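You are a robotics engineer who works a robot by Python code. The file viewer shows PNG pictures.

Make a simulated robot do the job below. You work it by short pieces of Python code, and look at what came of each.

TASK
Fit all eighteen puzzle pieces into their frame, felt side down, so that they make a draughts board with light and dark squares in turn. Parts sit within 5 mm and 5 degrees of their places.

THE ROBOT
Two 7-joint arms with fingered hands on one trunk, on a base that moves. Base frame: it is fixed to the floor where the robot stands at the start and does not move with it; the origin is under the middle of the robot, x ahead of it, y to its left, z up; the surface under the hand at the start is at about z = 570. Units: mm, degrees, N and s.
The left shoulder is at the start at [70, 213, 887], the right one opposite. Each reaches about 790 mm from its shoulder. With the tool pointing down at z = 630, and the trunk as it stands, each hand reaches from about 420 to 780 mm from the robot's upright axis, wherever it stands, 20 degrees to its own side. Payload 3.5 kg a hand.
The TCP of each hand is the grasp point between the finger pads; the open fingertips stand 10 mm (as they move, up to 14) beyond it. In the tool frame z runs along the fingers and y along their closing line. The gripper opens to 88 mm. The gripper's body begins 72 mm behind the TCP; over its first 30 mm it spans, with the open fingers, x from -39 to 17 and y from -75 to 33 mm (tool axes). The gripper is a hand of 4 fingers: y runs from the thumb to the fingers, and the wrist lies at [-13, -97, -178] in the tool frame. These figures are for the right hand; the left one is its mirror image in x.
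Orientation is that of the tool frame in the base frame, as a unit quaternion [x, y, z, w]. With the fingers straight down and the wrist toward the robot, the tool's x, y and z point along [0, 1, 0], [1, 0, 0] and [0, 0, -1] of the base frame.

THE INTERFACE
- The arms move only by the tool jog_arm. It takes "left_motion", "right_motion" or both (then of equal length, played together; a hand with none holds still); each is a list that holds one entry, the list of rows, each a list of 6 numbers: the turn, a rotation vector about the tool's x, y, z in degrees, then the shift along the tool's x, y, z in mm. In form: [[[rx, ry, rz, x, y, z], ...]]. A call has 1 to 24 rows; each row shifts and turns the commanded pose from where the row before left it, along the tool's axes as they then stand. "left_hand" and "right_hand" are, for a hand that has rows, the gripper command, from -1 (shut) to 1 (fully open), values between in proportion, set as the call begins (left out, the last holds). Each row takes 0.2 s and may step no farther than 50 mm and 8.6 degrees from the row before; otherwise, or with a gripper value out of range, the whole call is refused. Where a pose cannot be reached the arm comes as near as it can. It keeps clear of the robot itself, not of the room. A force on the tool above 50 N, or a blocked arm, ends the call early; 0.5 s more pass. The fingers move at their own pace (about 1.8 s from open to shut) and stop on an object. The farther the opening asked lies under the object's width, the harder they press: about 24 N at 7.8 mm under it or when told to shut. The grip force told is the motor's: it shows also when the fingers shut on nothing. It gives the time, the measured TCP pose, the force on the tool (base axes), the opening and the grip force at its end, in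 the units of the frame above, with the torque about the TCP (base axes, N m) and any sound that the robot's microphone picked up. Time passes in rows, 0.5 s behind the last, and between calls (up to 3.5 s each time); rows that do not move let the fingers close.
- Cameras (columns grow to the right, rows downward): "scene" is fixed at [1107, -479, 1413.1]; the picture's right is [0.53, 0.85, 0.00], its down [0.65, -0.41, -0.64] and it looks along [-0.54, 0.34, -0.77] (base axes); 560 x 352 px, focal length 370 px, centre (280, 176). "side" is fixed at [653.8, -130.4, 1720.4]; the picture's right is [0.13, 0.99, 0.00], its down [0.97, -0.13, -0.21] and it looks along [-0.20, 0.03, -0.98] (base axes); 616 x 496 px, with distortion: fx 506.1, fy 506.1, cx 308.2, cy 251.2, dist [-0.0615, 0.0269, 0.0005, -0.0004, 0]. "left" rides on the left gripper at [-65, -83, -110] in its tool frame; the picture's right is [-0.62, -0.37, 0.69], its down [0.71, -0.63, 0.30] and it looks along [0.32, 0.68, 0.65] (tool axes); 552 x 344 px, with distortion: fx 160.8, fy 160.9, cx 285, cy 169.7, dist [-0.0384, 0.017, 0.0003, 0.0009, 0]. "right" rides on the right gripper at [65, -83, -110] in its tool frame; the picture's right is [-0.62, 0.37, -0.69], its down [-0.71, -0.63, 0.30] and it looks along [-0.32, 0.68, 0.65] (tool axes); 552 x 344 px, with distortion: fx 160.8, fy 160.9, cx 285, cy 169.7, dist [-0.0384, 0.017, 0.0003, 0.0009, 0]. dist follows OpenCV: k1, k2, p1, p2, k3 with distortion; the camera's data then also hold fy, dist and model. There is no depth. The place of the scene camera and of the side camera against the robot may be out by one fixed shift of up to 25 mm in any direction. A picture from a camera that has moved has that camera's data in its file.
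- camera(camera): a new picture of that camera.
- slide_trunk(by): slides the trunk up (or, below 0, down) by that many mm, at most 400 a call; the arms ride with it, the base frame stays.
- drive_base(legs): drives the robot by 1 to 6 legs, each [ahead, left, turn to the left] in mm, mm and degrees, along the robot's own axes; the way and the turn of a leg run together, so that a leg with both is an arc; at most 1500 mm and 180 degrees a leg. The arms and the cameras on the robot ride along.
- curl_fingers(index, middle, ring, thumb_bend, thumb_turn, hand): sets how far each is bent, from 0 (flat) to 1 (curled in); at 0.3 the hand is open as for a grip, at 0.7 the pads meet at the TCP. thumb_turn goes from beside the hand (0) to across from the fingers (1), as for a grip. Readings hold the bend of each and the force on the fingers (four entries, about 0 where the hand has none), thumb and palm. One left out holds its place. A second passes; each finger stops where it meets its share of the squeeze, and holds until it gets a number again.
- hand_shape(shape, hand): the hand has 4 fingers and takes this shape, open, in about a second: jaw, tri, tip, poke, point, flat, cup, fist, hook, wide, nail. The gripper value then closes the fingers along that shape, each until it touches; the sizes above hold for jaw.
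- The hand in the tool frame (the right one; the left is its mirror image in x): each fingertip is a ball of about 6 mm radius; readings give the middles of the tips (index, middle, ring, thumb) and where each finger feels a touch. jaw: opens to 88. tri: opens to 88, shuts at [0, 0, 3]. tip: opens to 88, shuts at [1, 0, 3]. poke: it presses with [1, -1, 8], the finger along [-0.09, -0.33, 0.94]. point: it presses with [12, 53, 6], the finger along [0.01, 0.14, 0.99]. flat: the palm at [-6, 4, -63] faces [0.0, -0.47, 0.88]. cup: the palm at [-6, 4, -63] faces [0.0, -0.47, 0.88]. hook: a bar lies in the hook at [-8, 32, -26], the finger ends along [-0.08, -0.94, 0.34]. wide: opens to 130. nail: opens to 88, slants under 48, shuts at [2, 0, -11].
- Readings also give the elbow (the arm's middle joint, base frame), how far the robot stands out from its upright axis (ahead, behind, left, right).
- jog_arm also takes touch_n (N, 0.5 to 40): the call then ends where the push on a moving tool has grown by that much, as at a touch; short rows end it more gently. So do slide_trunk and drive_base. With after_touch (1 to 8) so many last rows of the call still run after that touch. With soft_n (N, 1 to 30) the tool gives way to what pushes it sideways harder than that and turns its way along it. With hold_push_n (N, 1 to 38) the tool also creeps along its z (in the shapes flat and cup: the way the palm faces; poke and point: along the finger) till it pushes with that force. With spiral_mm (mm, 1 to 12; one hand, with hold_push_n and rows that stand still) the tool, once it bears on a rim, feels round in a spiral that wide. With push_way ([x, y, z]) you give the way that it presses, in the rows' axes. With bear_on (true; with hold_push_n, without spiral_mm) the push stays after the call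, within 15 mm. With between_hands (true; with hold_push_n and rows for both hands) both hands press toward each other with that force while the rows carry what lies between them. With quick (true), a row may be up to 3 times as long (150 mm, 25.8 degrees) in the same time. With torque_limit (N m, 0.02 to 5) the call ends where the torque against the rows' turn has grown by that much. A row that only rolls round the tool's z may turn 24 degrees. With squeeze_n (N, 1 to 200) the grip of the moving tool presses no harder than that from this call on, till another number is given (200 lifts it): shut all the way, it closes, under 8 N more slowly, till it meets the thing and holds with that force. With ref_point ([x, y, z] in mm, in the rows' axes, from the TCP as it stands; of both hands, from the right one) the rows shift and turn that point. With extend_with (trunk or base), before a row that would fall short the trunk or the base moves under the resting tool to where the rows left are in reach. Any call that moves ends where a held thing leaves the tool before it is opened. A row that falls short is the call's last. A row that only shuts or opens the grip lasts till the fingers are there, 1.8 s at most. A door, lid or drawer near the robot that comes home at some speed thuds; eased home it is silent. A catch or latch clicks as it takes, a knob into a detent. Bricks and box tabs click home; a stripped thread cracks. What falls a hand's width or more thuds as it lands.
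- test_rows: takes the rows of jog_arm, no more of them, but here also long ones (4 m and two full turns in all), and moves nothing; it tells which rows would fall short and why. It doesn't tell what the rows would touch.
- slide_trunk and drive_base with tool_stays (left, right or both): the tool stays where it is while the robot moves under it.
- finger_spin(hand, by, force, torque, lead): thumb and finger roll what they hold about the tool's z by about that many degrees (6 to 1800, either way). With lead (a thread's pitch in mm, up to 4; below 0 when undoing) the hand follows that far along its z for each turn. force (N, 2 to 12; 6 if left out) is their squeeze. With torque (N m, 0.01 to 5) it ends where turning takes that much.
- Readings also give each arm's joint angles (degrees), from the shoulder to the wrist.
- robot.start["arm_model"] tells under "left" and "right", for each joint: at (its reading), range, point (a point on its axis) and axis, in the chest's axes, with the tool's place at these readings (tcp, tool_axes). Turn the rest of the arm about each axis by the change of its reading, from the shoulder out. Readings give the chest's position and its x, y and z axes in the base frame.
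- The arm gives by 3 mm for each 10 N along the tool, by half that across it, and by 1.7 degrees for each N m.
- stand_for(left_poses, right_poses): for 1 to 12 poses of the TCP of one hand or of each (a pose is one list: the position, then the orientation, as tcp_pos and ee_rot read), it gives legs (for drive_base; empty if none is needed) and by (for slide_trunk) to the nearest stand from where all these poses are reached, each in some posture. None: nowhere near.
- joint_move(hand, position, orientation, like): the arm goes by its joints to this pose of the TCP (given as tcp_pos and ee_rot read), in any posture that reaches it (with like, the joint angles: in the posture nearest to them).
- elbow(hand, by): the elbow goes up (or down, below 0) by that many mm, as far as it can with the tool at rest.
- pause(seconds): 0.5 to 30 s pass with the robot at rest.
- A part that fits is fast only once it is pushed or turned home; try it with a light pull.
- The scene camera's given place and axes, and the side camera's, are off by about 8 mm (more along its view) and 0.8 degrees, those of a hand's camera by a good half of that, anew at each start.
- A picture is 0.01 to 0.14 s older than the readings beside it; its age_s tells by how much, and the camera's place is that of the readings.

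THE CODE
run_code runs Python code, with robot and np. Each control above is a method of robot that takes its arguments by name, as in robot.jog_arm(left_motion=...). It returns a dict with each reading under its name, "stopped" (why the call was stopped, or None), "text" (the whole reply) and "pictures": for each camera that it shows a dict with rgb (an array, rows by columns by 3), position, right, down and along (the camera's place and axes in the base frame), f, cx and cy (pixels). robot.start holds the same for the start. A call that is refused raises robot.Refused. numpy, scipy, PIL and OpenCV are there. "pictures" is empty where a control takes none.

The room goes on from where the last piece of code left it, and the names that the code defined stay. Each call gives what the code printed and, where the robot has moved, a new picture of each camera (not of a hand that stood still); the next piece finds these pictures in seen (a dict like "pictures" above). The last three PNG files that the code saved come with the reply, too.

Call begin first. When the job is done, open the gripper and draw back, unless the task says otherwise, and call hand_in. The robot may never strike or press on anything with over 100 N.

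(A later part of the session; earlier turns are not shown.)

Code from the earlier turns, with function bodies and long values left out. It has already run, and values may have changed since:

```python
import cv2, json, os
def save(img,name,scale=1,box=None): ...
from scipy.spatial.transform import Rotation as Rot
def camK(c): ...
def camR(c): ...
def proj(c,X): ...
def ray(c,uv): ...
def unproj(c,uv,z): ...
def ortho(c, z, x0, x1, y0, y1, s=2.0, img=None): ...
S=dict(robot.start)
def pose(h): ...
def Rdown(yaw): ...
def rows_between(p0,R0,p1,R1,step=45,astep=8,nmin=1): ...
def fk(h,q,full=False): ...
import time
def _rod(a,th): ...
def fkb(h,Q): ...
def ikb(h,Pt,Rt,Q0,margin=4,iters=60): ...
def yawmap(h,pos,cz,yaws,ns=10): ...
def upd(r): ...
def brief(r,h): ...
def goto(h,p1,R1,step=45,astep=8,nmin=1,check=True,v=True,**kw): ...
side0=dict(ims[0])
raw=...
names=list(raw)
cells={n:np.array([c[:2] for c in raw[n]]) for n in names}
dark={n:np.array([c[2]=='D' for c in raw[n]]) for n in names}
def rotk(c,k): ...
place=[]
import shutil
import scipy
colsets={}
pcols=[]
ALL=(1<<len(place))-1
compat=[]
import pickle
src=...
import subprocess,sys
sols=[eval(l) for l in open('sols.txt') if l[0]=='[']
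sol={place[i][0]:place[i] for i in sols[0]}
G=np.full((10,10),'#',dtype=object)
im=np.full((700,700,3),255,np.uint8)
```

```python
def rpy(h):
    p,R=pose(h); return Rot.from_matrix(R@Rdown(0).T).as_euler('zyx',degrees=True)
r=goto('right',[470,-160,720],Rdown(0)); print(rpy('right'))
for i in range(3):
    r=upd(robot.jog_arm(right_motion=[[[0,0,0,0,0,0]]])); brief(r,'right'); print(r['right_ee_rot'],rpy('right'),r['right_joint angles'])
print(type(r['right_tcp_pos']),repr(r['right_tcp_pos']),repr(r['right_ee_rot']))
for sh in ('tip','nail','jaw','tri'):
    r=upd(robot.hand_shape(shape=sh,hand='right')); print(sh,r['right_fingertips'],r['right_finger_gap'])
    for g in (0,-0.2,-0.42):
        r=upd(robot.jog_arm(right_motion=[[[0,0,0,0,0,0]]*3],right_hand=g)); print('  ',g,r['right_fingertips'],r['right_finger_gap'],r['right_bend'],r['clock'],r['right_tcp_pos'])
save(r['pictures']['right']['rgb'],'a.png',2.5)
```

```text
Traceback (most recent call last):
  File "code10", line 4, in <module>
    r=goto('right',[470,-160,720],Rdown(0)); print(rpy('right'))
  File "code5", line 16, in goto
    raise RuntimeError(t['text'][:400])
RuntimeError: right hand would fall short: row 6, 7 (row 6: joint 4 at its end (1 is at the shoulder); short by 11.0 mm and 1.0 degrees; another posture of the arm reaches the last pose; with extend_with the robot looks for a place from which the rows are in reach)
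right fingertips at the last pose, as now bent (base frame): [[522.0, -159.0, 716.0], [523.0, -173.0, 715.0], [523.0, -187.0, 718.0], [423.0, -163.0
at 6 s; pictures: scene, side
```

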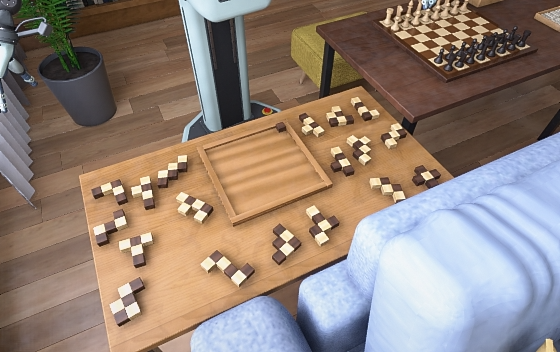

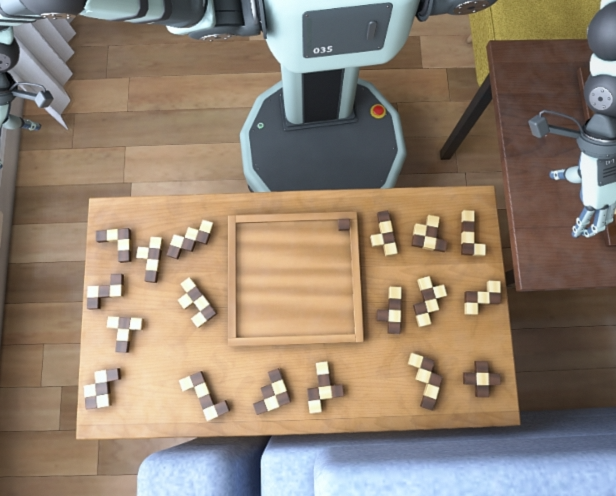

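```python
r=goto('right',[430,-440,780],Rdown(-25))
r=goto('right',[470,-160,720],Rdown(0)); print(rpy('right'))
for i in range(3):
    r=upd(robot.jog_arm(right_motion=[[[0,0,0,0,0,0]]])); brief(r,'right'); print(r['right_ee_rot'],rpy('right'),r['right_joint angles'])
print(type(r['right_tcp_pos']),repr(r['right_tcp_pos']),repr(r['right_ee_rot']))
for sh in ('tip','nail','jaw','tri'):
    r=upd(robot.hand_shape(shape=sh,hand='right')); print(sh,r['right_fingertips'],r['right_finger_gap'])
    for g in (0,-0.2,-0.42):
        r=upd(robot.jog_arm(right_motion=[[[0,0,0,0,0,0]]*3],right_hand=g)); print('  ',g,r['right_fingertips'],r['right_finger_gap'],r['right_bend'],r['clock'],r['right_tcp_pos'])
save(r['pictures']['right']['rgb'],'a.png',2.5)
```

```text
right stop: None pos [432.2, -442.2, 776.6] F [-0.3, -0.3, -0.1] gap 87.6 gf 0.2 t 8.5
right stop: None pos [469.9, -161.9, 722.4] F [0.7, 0.5, 0.2] gap 87.6 gf 0.1 t 11.0
[ 0.32 -0.   -0.32]
right stop: None pos [469.7, -161.9, 722.3] F [-0.9, -0.9, 0.5] gap 87.6 gf 0.1 t 11.3
[0.705, 0.709, -0.002, 0.002] [ 0.32 -0.   -0.32] [135.9, -8.8, 4.1, 126.4, 3.0, 27.7, 10.3]
right stop: None pos [469.7, -161.9, 722.2] F [-0.3, 0.2, 0.1] gap 87.6 gf 0.1 t 11.6
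[0.705, 0.709, -0.002, 0.002] [ 0.32 -0.   -0.32] [135.9, -8.8, 4.1, 126.4, 3.0, 27.7, 10.3]
right stop: None pos [469.7, -161.9, 722.2] F [0.7, 0.6, -0.7] gap 87.6 gf 0.0 t 11.9
[0.705, 0.709, -0.002, 0.002] [ 0.32 -0.   -0.32] [135.9, -8.8, 4.1, 126.4, 3.0, 27.7, 10.3]
<class 'list'> [469.7, -161.9, 722.2] [0.705, 0.709, -0.002, 0.002]
tip [[1.0, 49.1, 2.0], [-6.5, -3.0, -37.9], [-21.2, -6.3, -42.6], [0.0, -49.6, 1.2]] 87.9
   0 [[-0.8, 28.7, 2.6], [-7.8, -3.2, -39.6], [-20.5, -6.3, -46.4], [-0.4, -29.3, 2.6]] 43.4 [0.5, 0.93, 0.95, 0.5, 1.0] 14.8 [469.7, -161.9, 722.3]
   -0.2 [[-0.7, 22.9, 3.2], [-6.9, -2.8, -39.7], [-20.5, -6.3, -46.4], [0.2, -23.7, 3.5]] 32.9 [0.54, 0.93, 0.95, 0.55, 1.0] 15.8 [469.7, -161.9, 722.3]
   -0.42 [[-0.7, 18.0, 2.6], [-7.6, -3.6, -40.4], [-20.5, -6.3, -46.4], [-0.1, -19.5, 2.3]] 26.2 [0.58, 0.93, 0.95, 0.58, 1.0] 17.1 [469.7, -161.9, 722.3]
nail [[-0.4, 50.6, 1.7], [-7.6, -3.6, -40.4], [-20.5, -6.3, -46.4], [0.4, -49.6, 2.1]] 83.7
   0 [[1.3, 27.9, -10.8], [-7.6, -3.6, -40.4], [-20.6, -5.5, -47.0], [1.1, -28.0, -10.9]] 44.0 [0.57, 0.93, 0.95, 0.38, 1.0] 19.6 [469.7, -161.9, 722.3]
   -0.2 [[-0.1, 22.3, -10.5], [-7.0, -2.7, -38.7], [-20.6, -6.2, -45.6], [1.4, -24.3, -10.9]] 34.0 [0.63, 0.93, 0.95, 0.43, 1.0] 20.8 [469.7, -161.9, 722.3]
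   -0.42 [[1.9, 17.5, -9.2], [-7.0, -2.7, -38.7], [-20.6, -6.2, -45.6], [1.3, -18.6, -10.7]] 24.7 [0.7, 0.93, 0.95, 0.5, 1.0] 22.0 [469.7, -161.9, 722.3]
jaw [[4.5, 48.7, 3.5], [-9.3, 43.4, 3.5], [-23.0, 43.5, 2.2], [0.5, -48.5, 2.6]] 79.8
   0 [[5.3, 27.9, 4.5], [-9.5, 27.6, 2.6], [-23.1, 28.4, -0.1], [-0.2, -27.1, 2.8]] 44.3 [0.49, 0.5, 0.5, 0.5, 1.0] 24.7 [469.7, -161.9, 722.3]
   -0.2 [[4.6, 22.7, 3.0], [-8.3, 24.0, 3.2], [-23.1, 24.1, 0.3], [0.4, -24.1, 3.2]] 34.6 [0.54, 0.54, 0.54, 0.55, 1.0] 25.9 [469.7, -161.9, 722.3]
   -0.42 [[4.6, 18.3, 3.3], [-9.2, 17.5, 2.9], [-23.3, 18.9, -0.1], [-0.3, -18.4, 2.3]] 25.7 [0.59, 0.59, 0.58, 0.58, 1.0] 27.1 [469.7, -161.9, 722.3]
tri [[8.2, 48.9, 1.8], [-8.6, 48.7, 3.7], [-21.6, -6.2, -43.8], [0.3, -49.2, 0.4]] 79.1
   0 [[7.5, 28.1, 4.1], [-8.5, 28.0, 3.8], [-20.5, -6.1, -46.4], [-0.3, -27.7, 2.7]] 43.0 [0.5, 0.5, 0.95, 0.51, 1.0] 29.8 [469.7, -161.9, 722.3]
   -0.2 [[7.5, 23.1, 3.7], [-7.6, 23.9, 3.9], [-20.5, -6.1, -46.4], [0.4, -23.3, 3.1]] 34.3 [0.54, 0.54, 0.95, 0.55, 1.0] 31.0 [469.7, -161.9, 722.3]
   -0.42 [[6.6, 18.5, 2.8], [-7.8, 19.2, 4.3], [-20.5, -6.1, -46.4], [0.0, -18.8, 2.4]] 24.8 [0.58, 0.58, 0.95, 0.59, 1.0] 32.2 [469.7, -161.9, 722.3]
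Traceback (most recent call last):
  File "code11", line 11, in <module>
    save(r['pictures']['right']['rgb'],'a.png',2.5)
         ~~~~~~~~~~~~~^^^^^^^^^
KeyError: 'right'
at 32 s; pictures: scene, right, side
```

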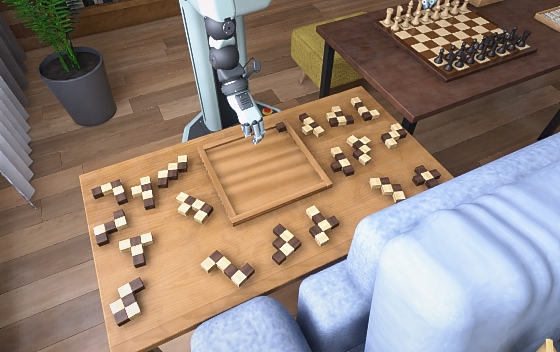

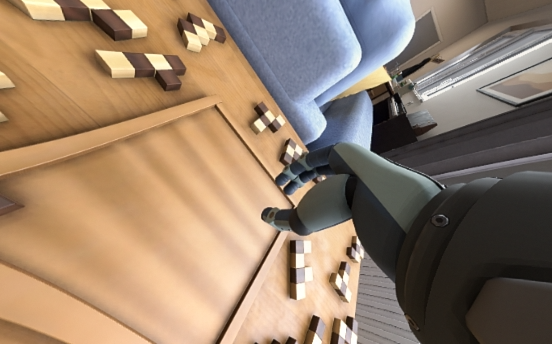

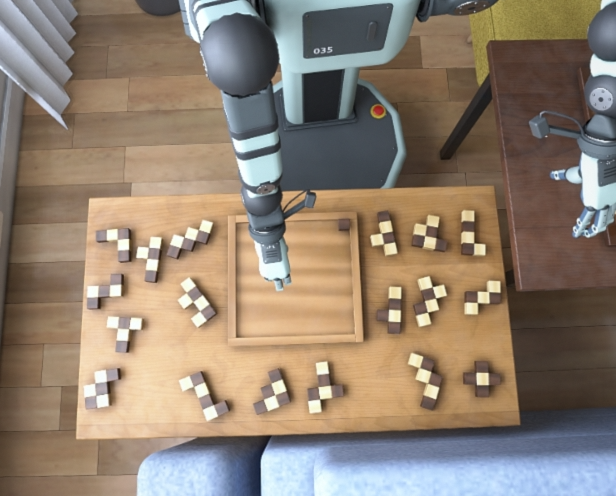

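```python
CMD={h:pose(h) for h in ('left','right')}
LOG=[]
def apply_rows(p,R,rows):
    p=p.copy();R=R.copy()
    for r_ in rows:
        p=p+R@np.array(r_[3:]); R=R@Rot.from_rotvec(np.radians(r_[:3])).as_matrix()
    return p,R
def run_rows(h,rows,check=True,v=True,**kw):
    for i in range(0,len(rows),24):
        ch=rows[i:i+24]
        if check:
            t=robot.test_rows(**{h+'_motion':[ch]})
            if 'every row is in reach' not in t['text']:
                raise RuntimeError(t['text'][:400])
        r=upd(robot.jog_arm(**{h+'_motion':[ch]},**kw))
        if r['stopped']:
            CMD[h]=pose(h); break
        CMD[h]=apply_rows(*CMD[h],ch)
    if v: brief(r,h)
    return r
def go(h,p1,R1=None,step=45,astep=8,nmin=1,check=True,v=True,still=0,**kw):
    p,R=CMD[h]
    if R1 is None: R1=R
    rows=rows_between(p,R,np.array(p1,float),R1,step,astep,nmin)+[[0.]*6]*still
    return run_rows(h,rows,check,v,**kw)
def snap(cam,n=1):
    ims=[robot.camera(camera=cam) for i in range(n)]
    c=dict(ims[-1]['pictures'][cam])
    if n>1: c['rgb']=np.mean([i['pictures'][cam]['rgb'].astype(float) for i in ims],0).round().astype(np.uint8)
    c['name']=cam
    if cam in CMD: c['cmd']=(CMD[cam][0].copy(),CMD[cam][1].copy()); c['meas']=pose(cam); c['q']=list(S[cam+'_joint angles'])
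    return c
def Rt(yaw,tx=0,ty=0): return Rdown(yaw)@Rot.from_rotvec(np.radians([tx,ty,0])).as_matrix()
CAL=[]
def calshot(h):
    c=snap(h); CAL.append(c)
    pm,Rm=pose(h); pc,Rc=CMD[h]
    print('  meas-cmd',pm-pc,np.degrees(Rot.from_matrix(Rm@Rc.T).as_rotvec()))
calshot('right')
for p_,yw in (([470,-160,660],0),([560,-120,660],0),([580,-60,660],20),([560,-200,670],-30),([520,-300,660],-30),([420,-330,660],-60),([400,-400,660],-30),([470,-420,680],0),([450,-300,700],30),([440,-160,680],45),([420,-40,660],30),([460,0,670],0),([470,-160,660],0)):
    try:
        go('right',p_,Rdown(yw),still=2); calshot('right')
    except RuntimeError as e: print(p_,yw,str(e)[:150])
def mont(cs,nc=3,sc=1):
    ims=[c['rgb'] if isinstance(c,dict) else c for c in cs]
    while len(ims)%nc: ims.append(np.zeros_like(ims[0]))
    return np.vstack([np.hstack(ims[i:i+nc]) for i in range(0,len(ims),nc)])
save(mont(CAL[1:13]),'a.png')
```

```text
meas-cmd [0. 0. 0.] [0. 0. 0.]
right stop: None pos [467.4, -157.2, 659.9] F [-0.4, -0.4, 0.8] gap 25.5 gf 0.1 t 33.2
  meas-cmd [-2.6  2.8 -0.1] [ 0.08 -0.24 -0.32]
right stop: None pos [560.7, -119.3, 660.6] F [0.0, -0.7, -0.2] gap 25.5 gf 0.1 t 34.3
  meas-cmd [0.7 0.7 0.6] [ 0.   -0.16 -0.32]
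right stop: None pos [577.9, -59.5, 659.1] F [0.0, -0.8, 0.0] gap 25.5 gf 0.0 t 35.5
  meas-cmd [-2.1  0.5 -0.9] [ 0.03 -0.16  0.2 ]
right stop: None pos [558.5, -198.1, 669.3] F [0.8, -0.6, -0.6] gap 25.5 gf 0.1 t 37.4
  meas-cmd [-1.5  1.9 -0.7] [ 0.26  0.02 -0.16]
right stop: None pos [516.6, -298.0, 659.4] F [0.7, -0.5, 0.1] gap 25.5 gf 0.1 t 38.6
  meas-cmd [-3.4  2.  -0.6] [0.26 0.02 0.  ]
right stop: None pos [417.3, -329.4, 658.9] F [-0.1, 0.2, 0.1] gap 25.5 gf 0.0 t 39.8
  meas-cmd [-2.7  0.6 -1.1] [ 0.45 -0.35  0.02]
right stop: None pos [399.7, -398.7, 657.6] F [0.0, -0.8, 0.4] gap 25.5 gf 0.0 t 41.3
  meas-cmd [-0.3  1.3 -2.4] [0.61 0.09 0.1 ]
right stop: None pos [470.2, -419.1, 679.0] F [-0.7, 0.1, 0.5] gap 25.5 gf 0.0 t 43.1
  meas-cmd [ 0.2  0.9 -1. ] [0.08 0.24 0.16]
right stop: None pos [451.6, -300.2, 698.9] F [-0.2, 0.2, -0.8] gap 25.5 gf 0.2 t 44.8
  meas-cmd [ 1.6 -0.2 -1.1] [ 0.04 -0.16 -0.  ]
right stop: None pos [438.4, -160.1, 679.6] F [-0.5, 1.3, 0.0] gap 25.5 gf 0.0 t 46.1
  meas-cmd [-1.6 -0.1 -0.4] [-0.04 -0.11 -0.03]
right stop: None pos [417.7, -38.6, 658.9] F [0.4, 0.2, 0.0] gap 25.5 gf 0.0 t 48.0
  meas-cmd [-2.3  1.4 -1.1] [ 0.24 -0.27  0.25]
right stop: None pos [457.3, 0.5, 669.5] F [0.1, 0.7, -0.1] gap 25.5 gf 0.1 t 49.6
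  meas-cmd [-2.7  0.5 -0.5] [ 0.16 -0.32  0.  ]
right stop: None pos [468.4, -161.3, 656.1] F [-0.1, -0.4, 0.6] gap 25.5 gf 0.1 t 51.0
  meas-cmd [-1.6 -1.3 -3.9] [ 0.16 -0.32  0.08]
at 51 s; pictures: scene, right, side, a.png
```

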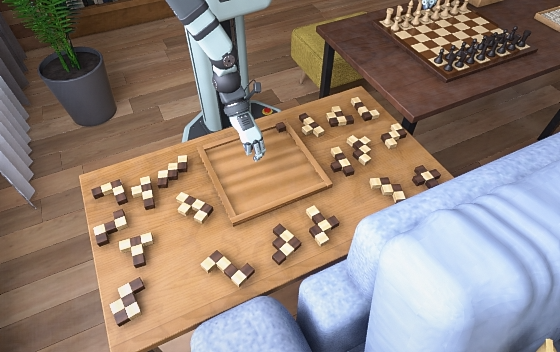

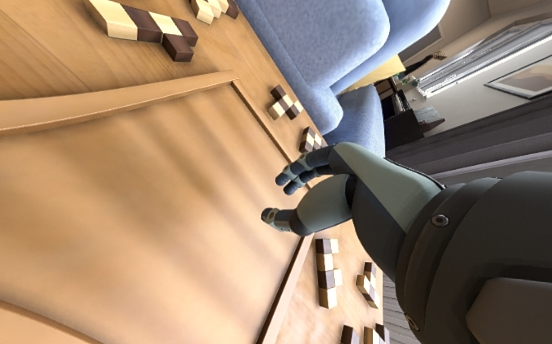

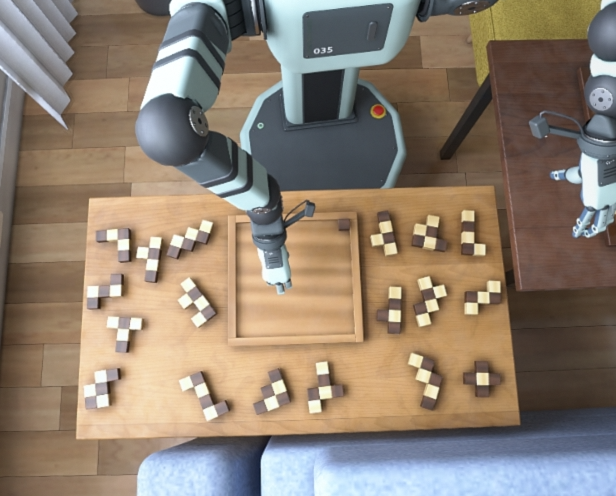

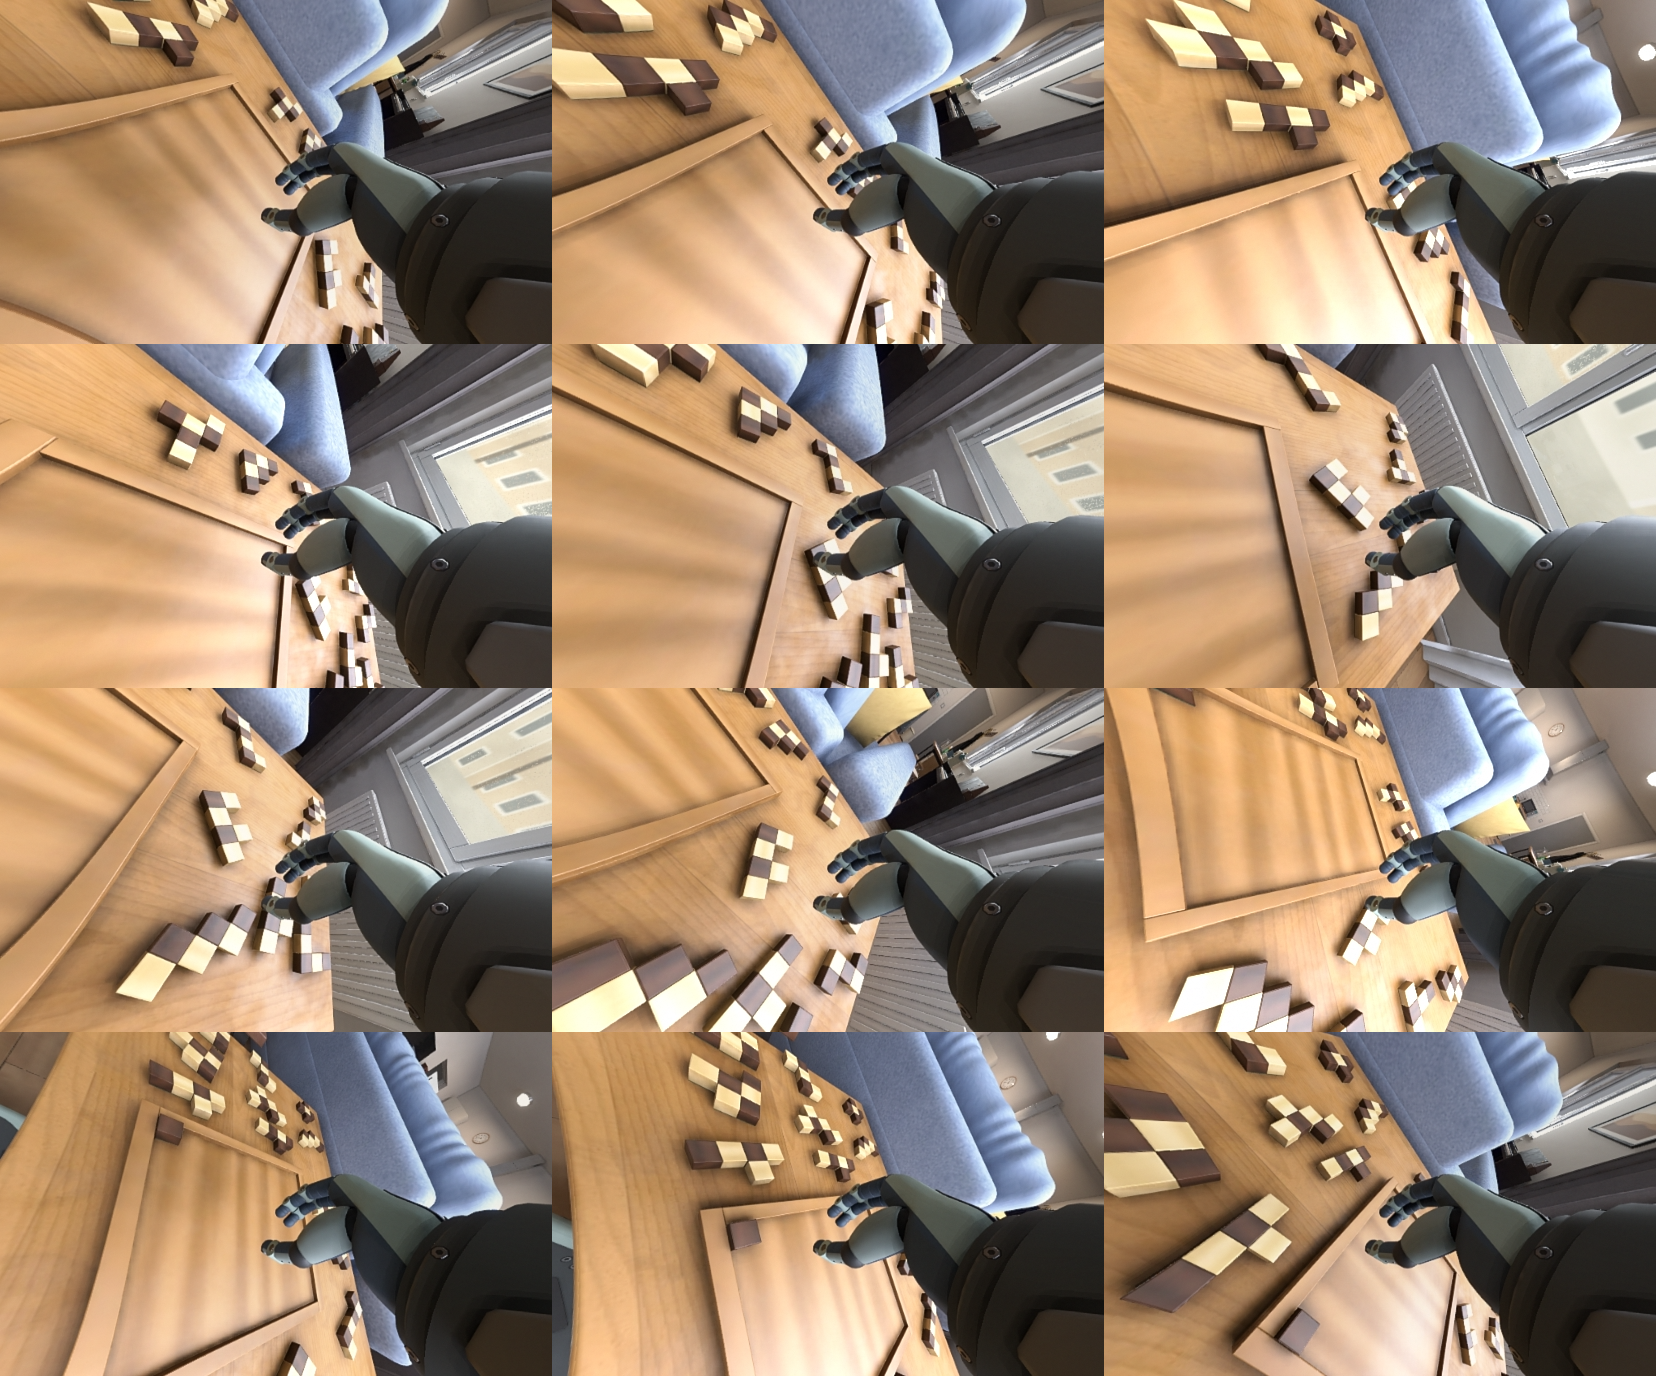

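```python
save(CAL[11]['rgb'],'a.png',6,(110,70,330,280))
save(CAL[12]['rgb'],'b.png',5,(0,130,280,344))
save(CAL[4]['rgb'],'c.png',6,(110,30,330,190))
```

```text
at 51 s; pictures: a.png, b.png, c.png
```

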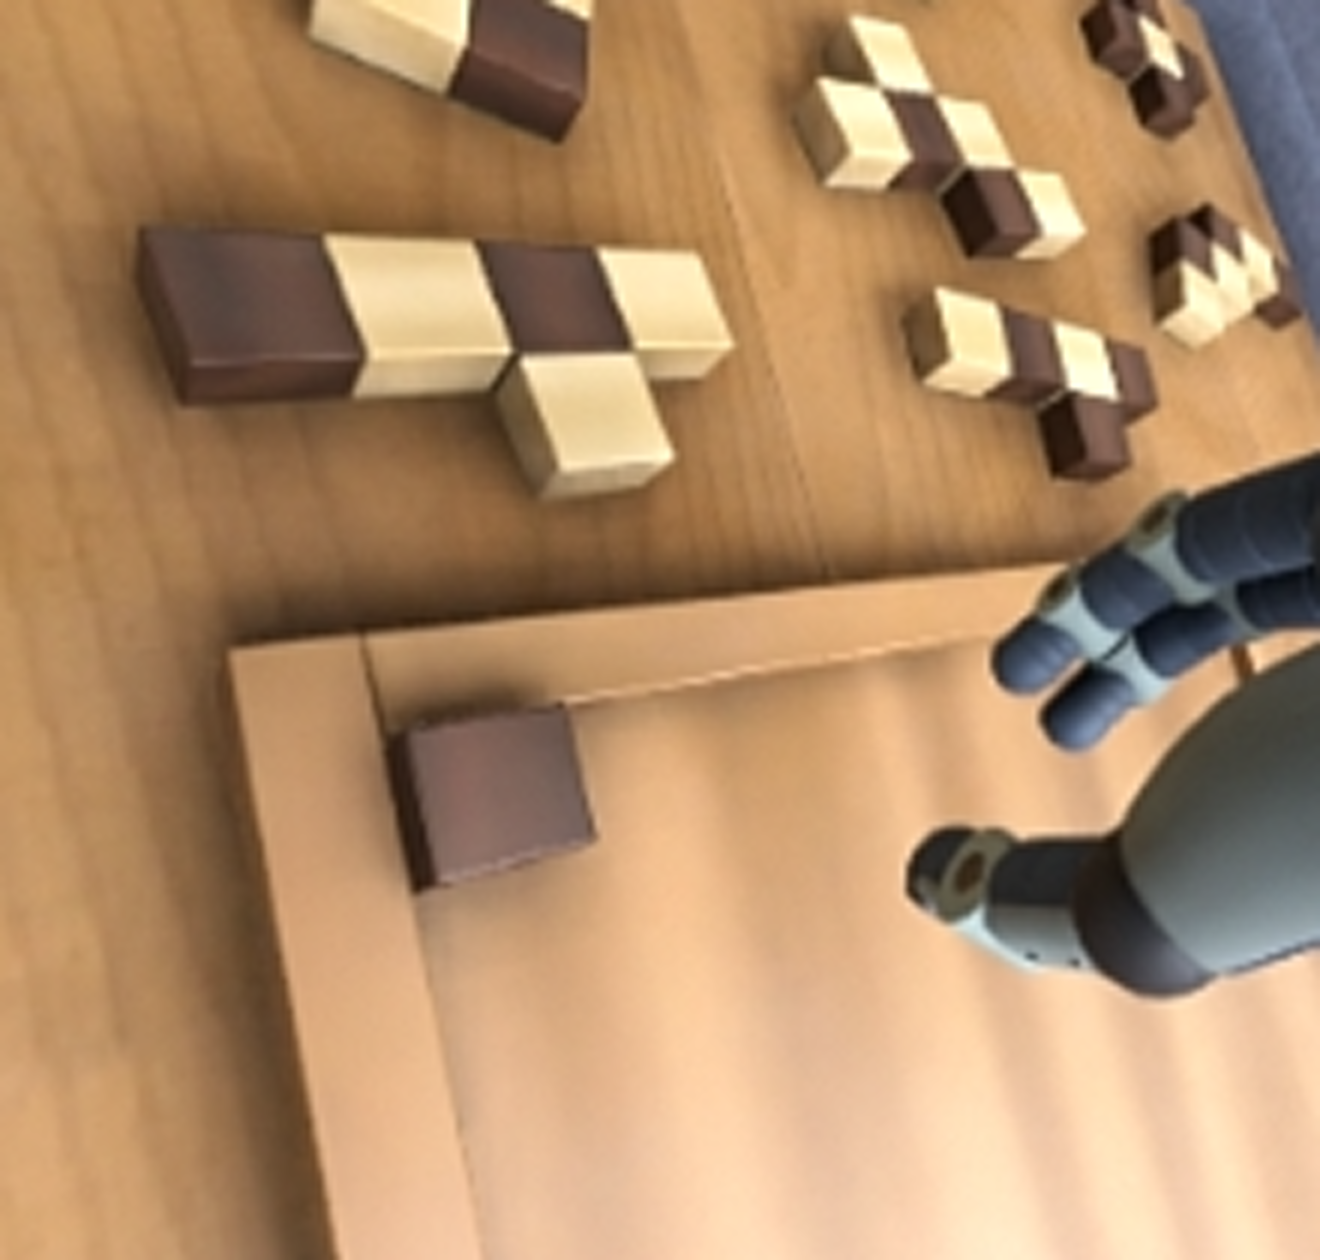

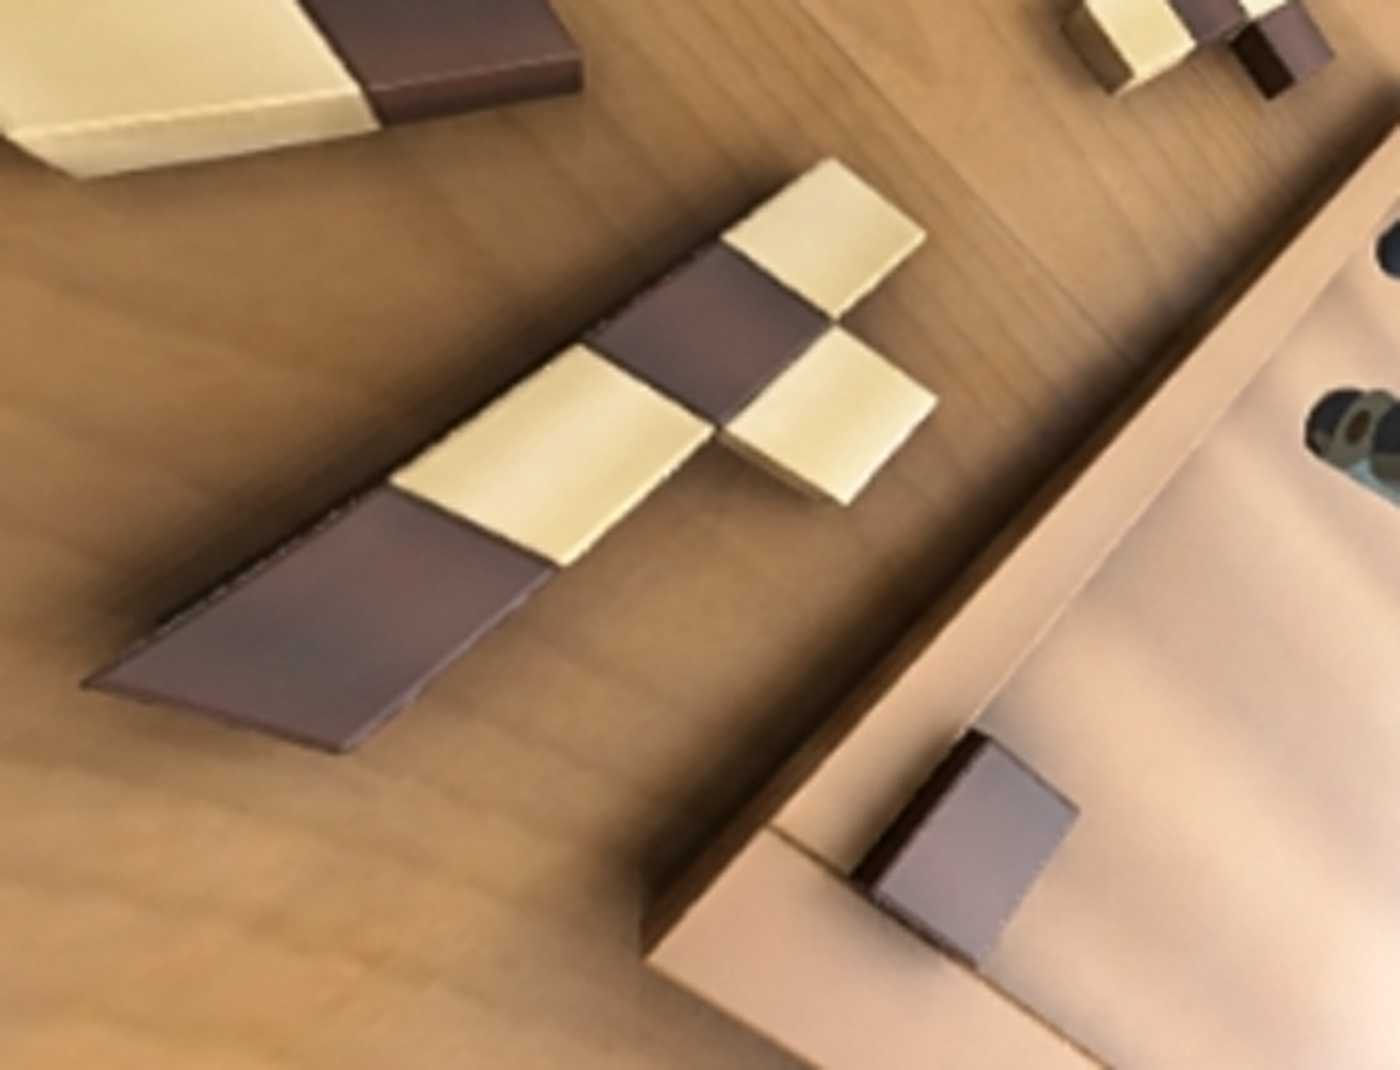

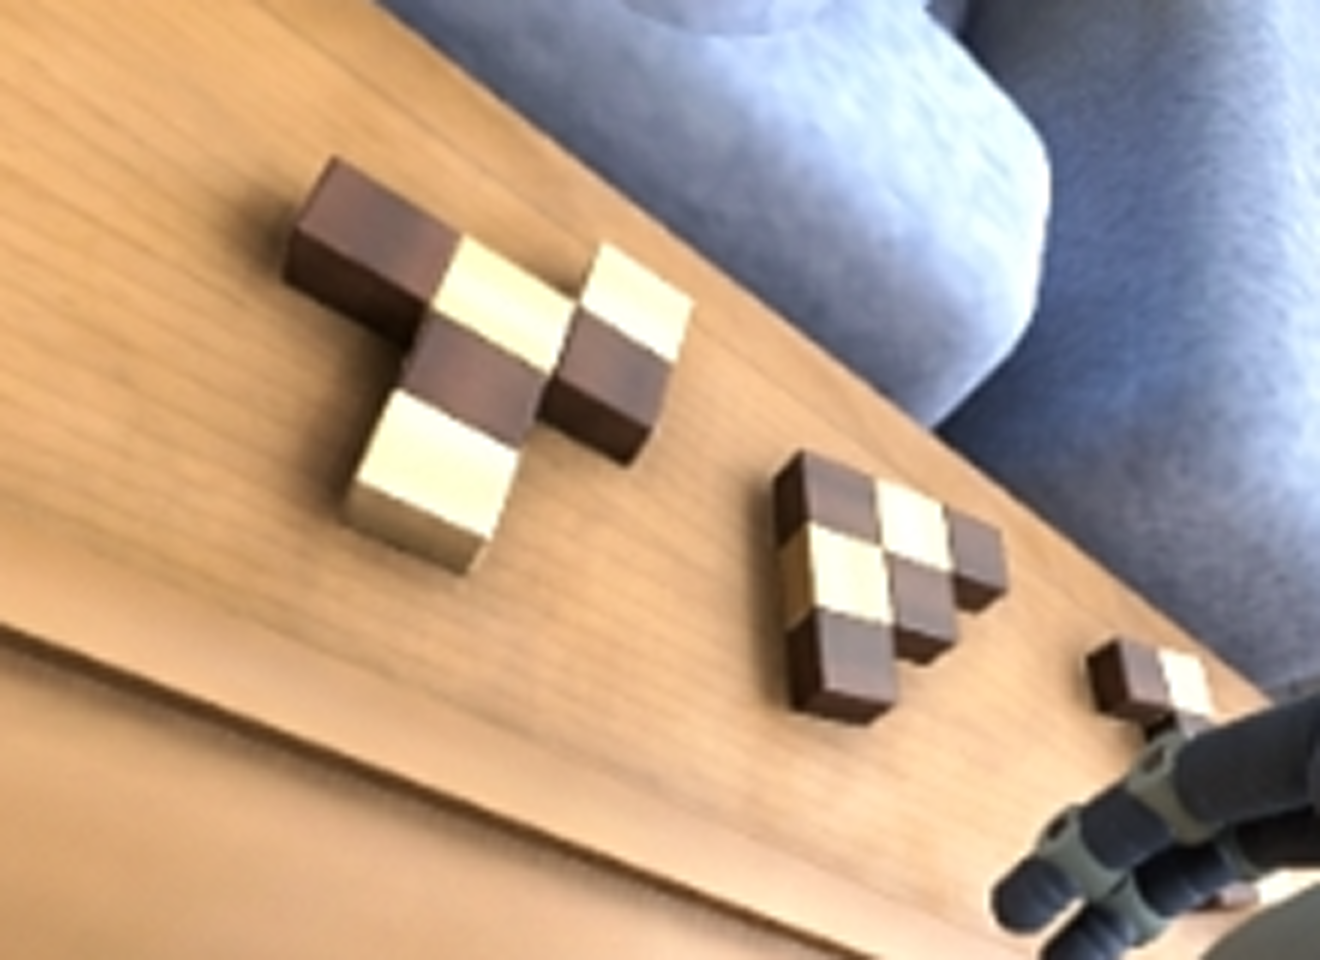

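```python
from scipy.ndimage import map_coordinates, gaussian_filter, gaussian_filter1d
from scipy.optimize import least_squares, minimize
def Rz(a):
    a=np.radians(a); return np.array([[np.cos(a),-np.sin(a),0],[np.sin(a),np.cos(a),0],[0,0,1.]])
# shape parameters
SH=dict(p=26.0,g=0.5,gb=0.5,h=15.0,fi=131.0,fo=148.0,zr=-7.0,zf=-15.0,ft=-20.0)
SK=list(SH)
def lin(**k):
    A=np.zeros((3,len(SK)))
    for kk,v in k.items(): A[:,SK.index(kk)]=v
    return A
def shv(): return np.array([SH[k] for k in SK])
EZ=np.array([0,0,1.])
cen={n:cells[n].mean(0) for n in names}
def piece_template(cs,dk,c0,bottom=True):
    # origin: centroid of the top face.  edge=(A0,A1,normal(out/dir),polarity,kind)
    E=[]; d={tuple(c):k for c,k in zip(cs,dk)}
    for c,k in d.items():
        ctr=np.r_[np.array(c)-c0,0]
        for dv in ((1,0),(0,1),(-1,0),(0,-1)):
            nv=np.array([dv[0],dv[1],0.]); tv=np.array([-dv[1],dv[0],0.])
            nb=(c[0]+dv[0],c[1]+dv[1]); m=ctr+nv/2
            pol=1 if k else -1   # brightness change going along nv
            if nb in d:
                if k: E.append((lin(p=m-tv/2),lin(p=m+tv/2),nv,1,'in'))
            else:
                E.append((lin(p=m-tv/2,g=-nv),lin(p=m+tv/2,g=-nv),nv,pol,'top'))
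                if bottom and k: E.append((lin(p=m-tv/2,gb=-nv,h=-EZ),lin(p=m+tv/2,gb=-nv,h=-EZ),nv,pol,'bot'))
    return dict(E=E,cells=np.array(cs)-c0,dark=np.array(dk))
TP={n:piece_template(cells[n],dark[n],cen[n]) for n in names}
TP['frame']=piece_template(np.array([[0,9]]),[True],np.array([4.5,4.5]),bottom=False)
for dv in ((1,0),(0,1),(-1,0),(0,-1)):
    nv=np.array([dv[0],dv[1],0.]); tv=np.array([-dv[1],dv[0],0.])
    TP['frame']['E'].append((lin(fi=nv-tv,zr=EZ),lin(fi=nv+tv,zr=EZ),nv,0,'fin'))
    TP['frame']['E'].append((lin(fo=nv-tv,zr=EZ),lin(fo=nv+tv,zr=EZ),nv,-1,'fout'))
OB={}
def mk(o,yaw): return dict(o=np.array(o,float),R=Rz(yaw))
def yawof(R): return np.degrees(np.arctan2(R[1,0],R[0,0]))
def fit2d(a,b):
    am=a.mean(0);bm=b.mean(0); za=(a-am)@[1,1j]; zb=(b-bm)@[1,1j]
    s=(za.conj()@zb)/(za.conj()@za); return np.degrees(np.angle(s)),abs(s),bm
for n in names:
    uv=np.array([c[3:] for c in raw[n]])/3+[60,170]-1/3
    X=unproj(side0,uv,585)[:,:2]
    yw,s,o=fit2d(cells[n].astype(float),X); OB[n]=mk([*o,585],yw); print(n,o,round(yw,1),round(s,2))
X=unproj(side0,np.array([[528,158],[869,148],[885,492],[529,502]])/3+[60,170]-1/3,583)[:,:2]
yw,s,o=fit2d(np.array([[-1,-1],[-1,1],[1,1],[1,-1.]]),X); OB['frame']=mk([*o,590],yw); print(o,yw,s)
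def boxes(obs):
    B=[]
    for n,ob in obs.items():
        T=TP[n]; hp=SH['p']/2-0.3
        for c in T['cells']:
            B.append((ob['o']+ob['R']@np.r_[c*SH['p'],-SH['h']/2],ob['R'],np.array([hp,hp,SH['h']/2])))
        if n=='frame':
            m=(SH['fi']+SH['fo'])/2; w=(SH['fo']-SH['fi'])/2; zc=(SH['zr']+SH['ft'])/2; hz=(SH['zr']-SH['ft'])/2
            for s_ in (1,-1):
                B.append((ob['o']+ob['R']@[s_*m,0,zc],ob['R'],np.array([w,SH['fo'],hz])))
                B.append((ob['o']+ob['R']@[0,s_*m,zc],ob['R'],np.array([SH['fo'],w,hz])))
    return np.array([b[0] for b in B]),np.array([b[1] for b in B]),np.array([b[2] for b in B])
def hit(C,D,B):
    # first hit distance of rays C+tD (D unit) with boxes
    o=np.einsum('bji,bj->bi',B[1],C-B[0]); d=np.einsum('bji,nj->nbi',B[1],D)
    d=np.where(np.abs(d)<1e-9,1e-9,d)
    t1=(-B[2]-o)/d; t2=(B[2]-o)/d
    tn=np.minimum(t1,t2).max(2); tf=np.maximum(t1,t2).min(2)
    tn=np.where((tn<tf)&(tn>0),tn,np.inf)
    return tn.min(1),tn.argmin(1)
def setcam(c,pos,R):
    c['position']=np.array(pos,float); c['right'],c['down'],c['along']=R[0].copy(),R[1].copy(),R[2].copy()
def draw(c,obs,sc=3,box=None,kinds=('in','top','fin','fout'),meas=None):
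    H,W=c['rgb'].shape[:2]
    if box is None: box=(0,0,W,H)
    im=cv2.resize(c['rgb'][box[1]:box[3],box[0]:box[2]],None,fx=sc,fy=sc,interpolation=cv2.INTER_CUBIC)
    sv=shv(); Rc=camR(c)
    tf=lambda uv:((uv-box[:2]+0.5)*sc-0.5)
    for n,ob in obs.items():
        for A0,A1,nv,pol,kind in TP[n]['E']:
            if kind not in kinds: continue
            t=np.linspace(0,1,12 if kind[0]=='f' else 3)[:,None]
            X=ob['o']+((A0@sv)*(1-t)+(A1@sv)*t)@ob['R'].T
            Y=(X-c['position'])@Rc.T
            ok=(Y[:,2]>10)&(np.hypot(Y[:,0],Y[:,1])<2.3*Y[:,2])
            if ok.sum()<2: continue
            cv2.polylines(im,[(tf(proj(c,X[ok]))*16).astype(np.int32)],False,(0,255,0) if kind!='bot' else (0,200,255),1,cv2.LINE_AA,4)
    if meas is not None:
        for u in tf(meas['uv']): cv2.circle(im,(int(u[0]*16),int(u[1]*16)),24,(255,0,0),-1,cv2.LINE_AA,4)
    return im
save(mont([draw(CAL[i],OB,1) for i in range(1,13)]),'a.png')
```

```text
V [ 334.94 -536.81] -1.8 26.4
Y1 [ 384.86 -460.2 ] -12.3 26.65
W [ 352.55 -367.54] -24.6 26.88
Z1 [ 448.05 -571.37] -6.0 26.33
T [ 541.23 -533.07] -9.6 26.5
F [ 500.78 -365.48] 31.0 26.7
Q [ 662.82 -593.76] 2.1 26.6
S [ 705.84 -367.32] 16.0 26.4
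A [ 720.5  -217.89] 13.2 26.73
K [ 723.7  -108.01] -0.3 26.42
Y2 [399.57  81.65] 3.0 26.62
R [415.63 182.22] -18.5 27.0
L [428.76 278.04] -11.2 26.88
Y3 [577.01  69.26] -10.4 26.5
H [564.08 153.75] 6.2 26.79
Z2 [573.95 278.91] -10.4 26.76
M [733.89 120.49] -26.6 26.23
X [750.89 242.3 ] -9.4 26.97
[ 471.68 -139.31] -5.782517665339198 132.07541502976753
at 51 s; pictures: a.png
```

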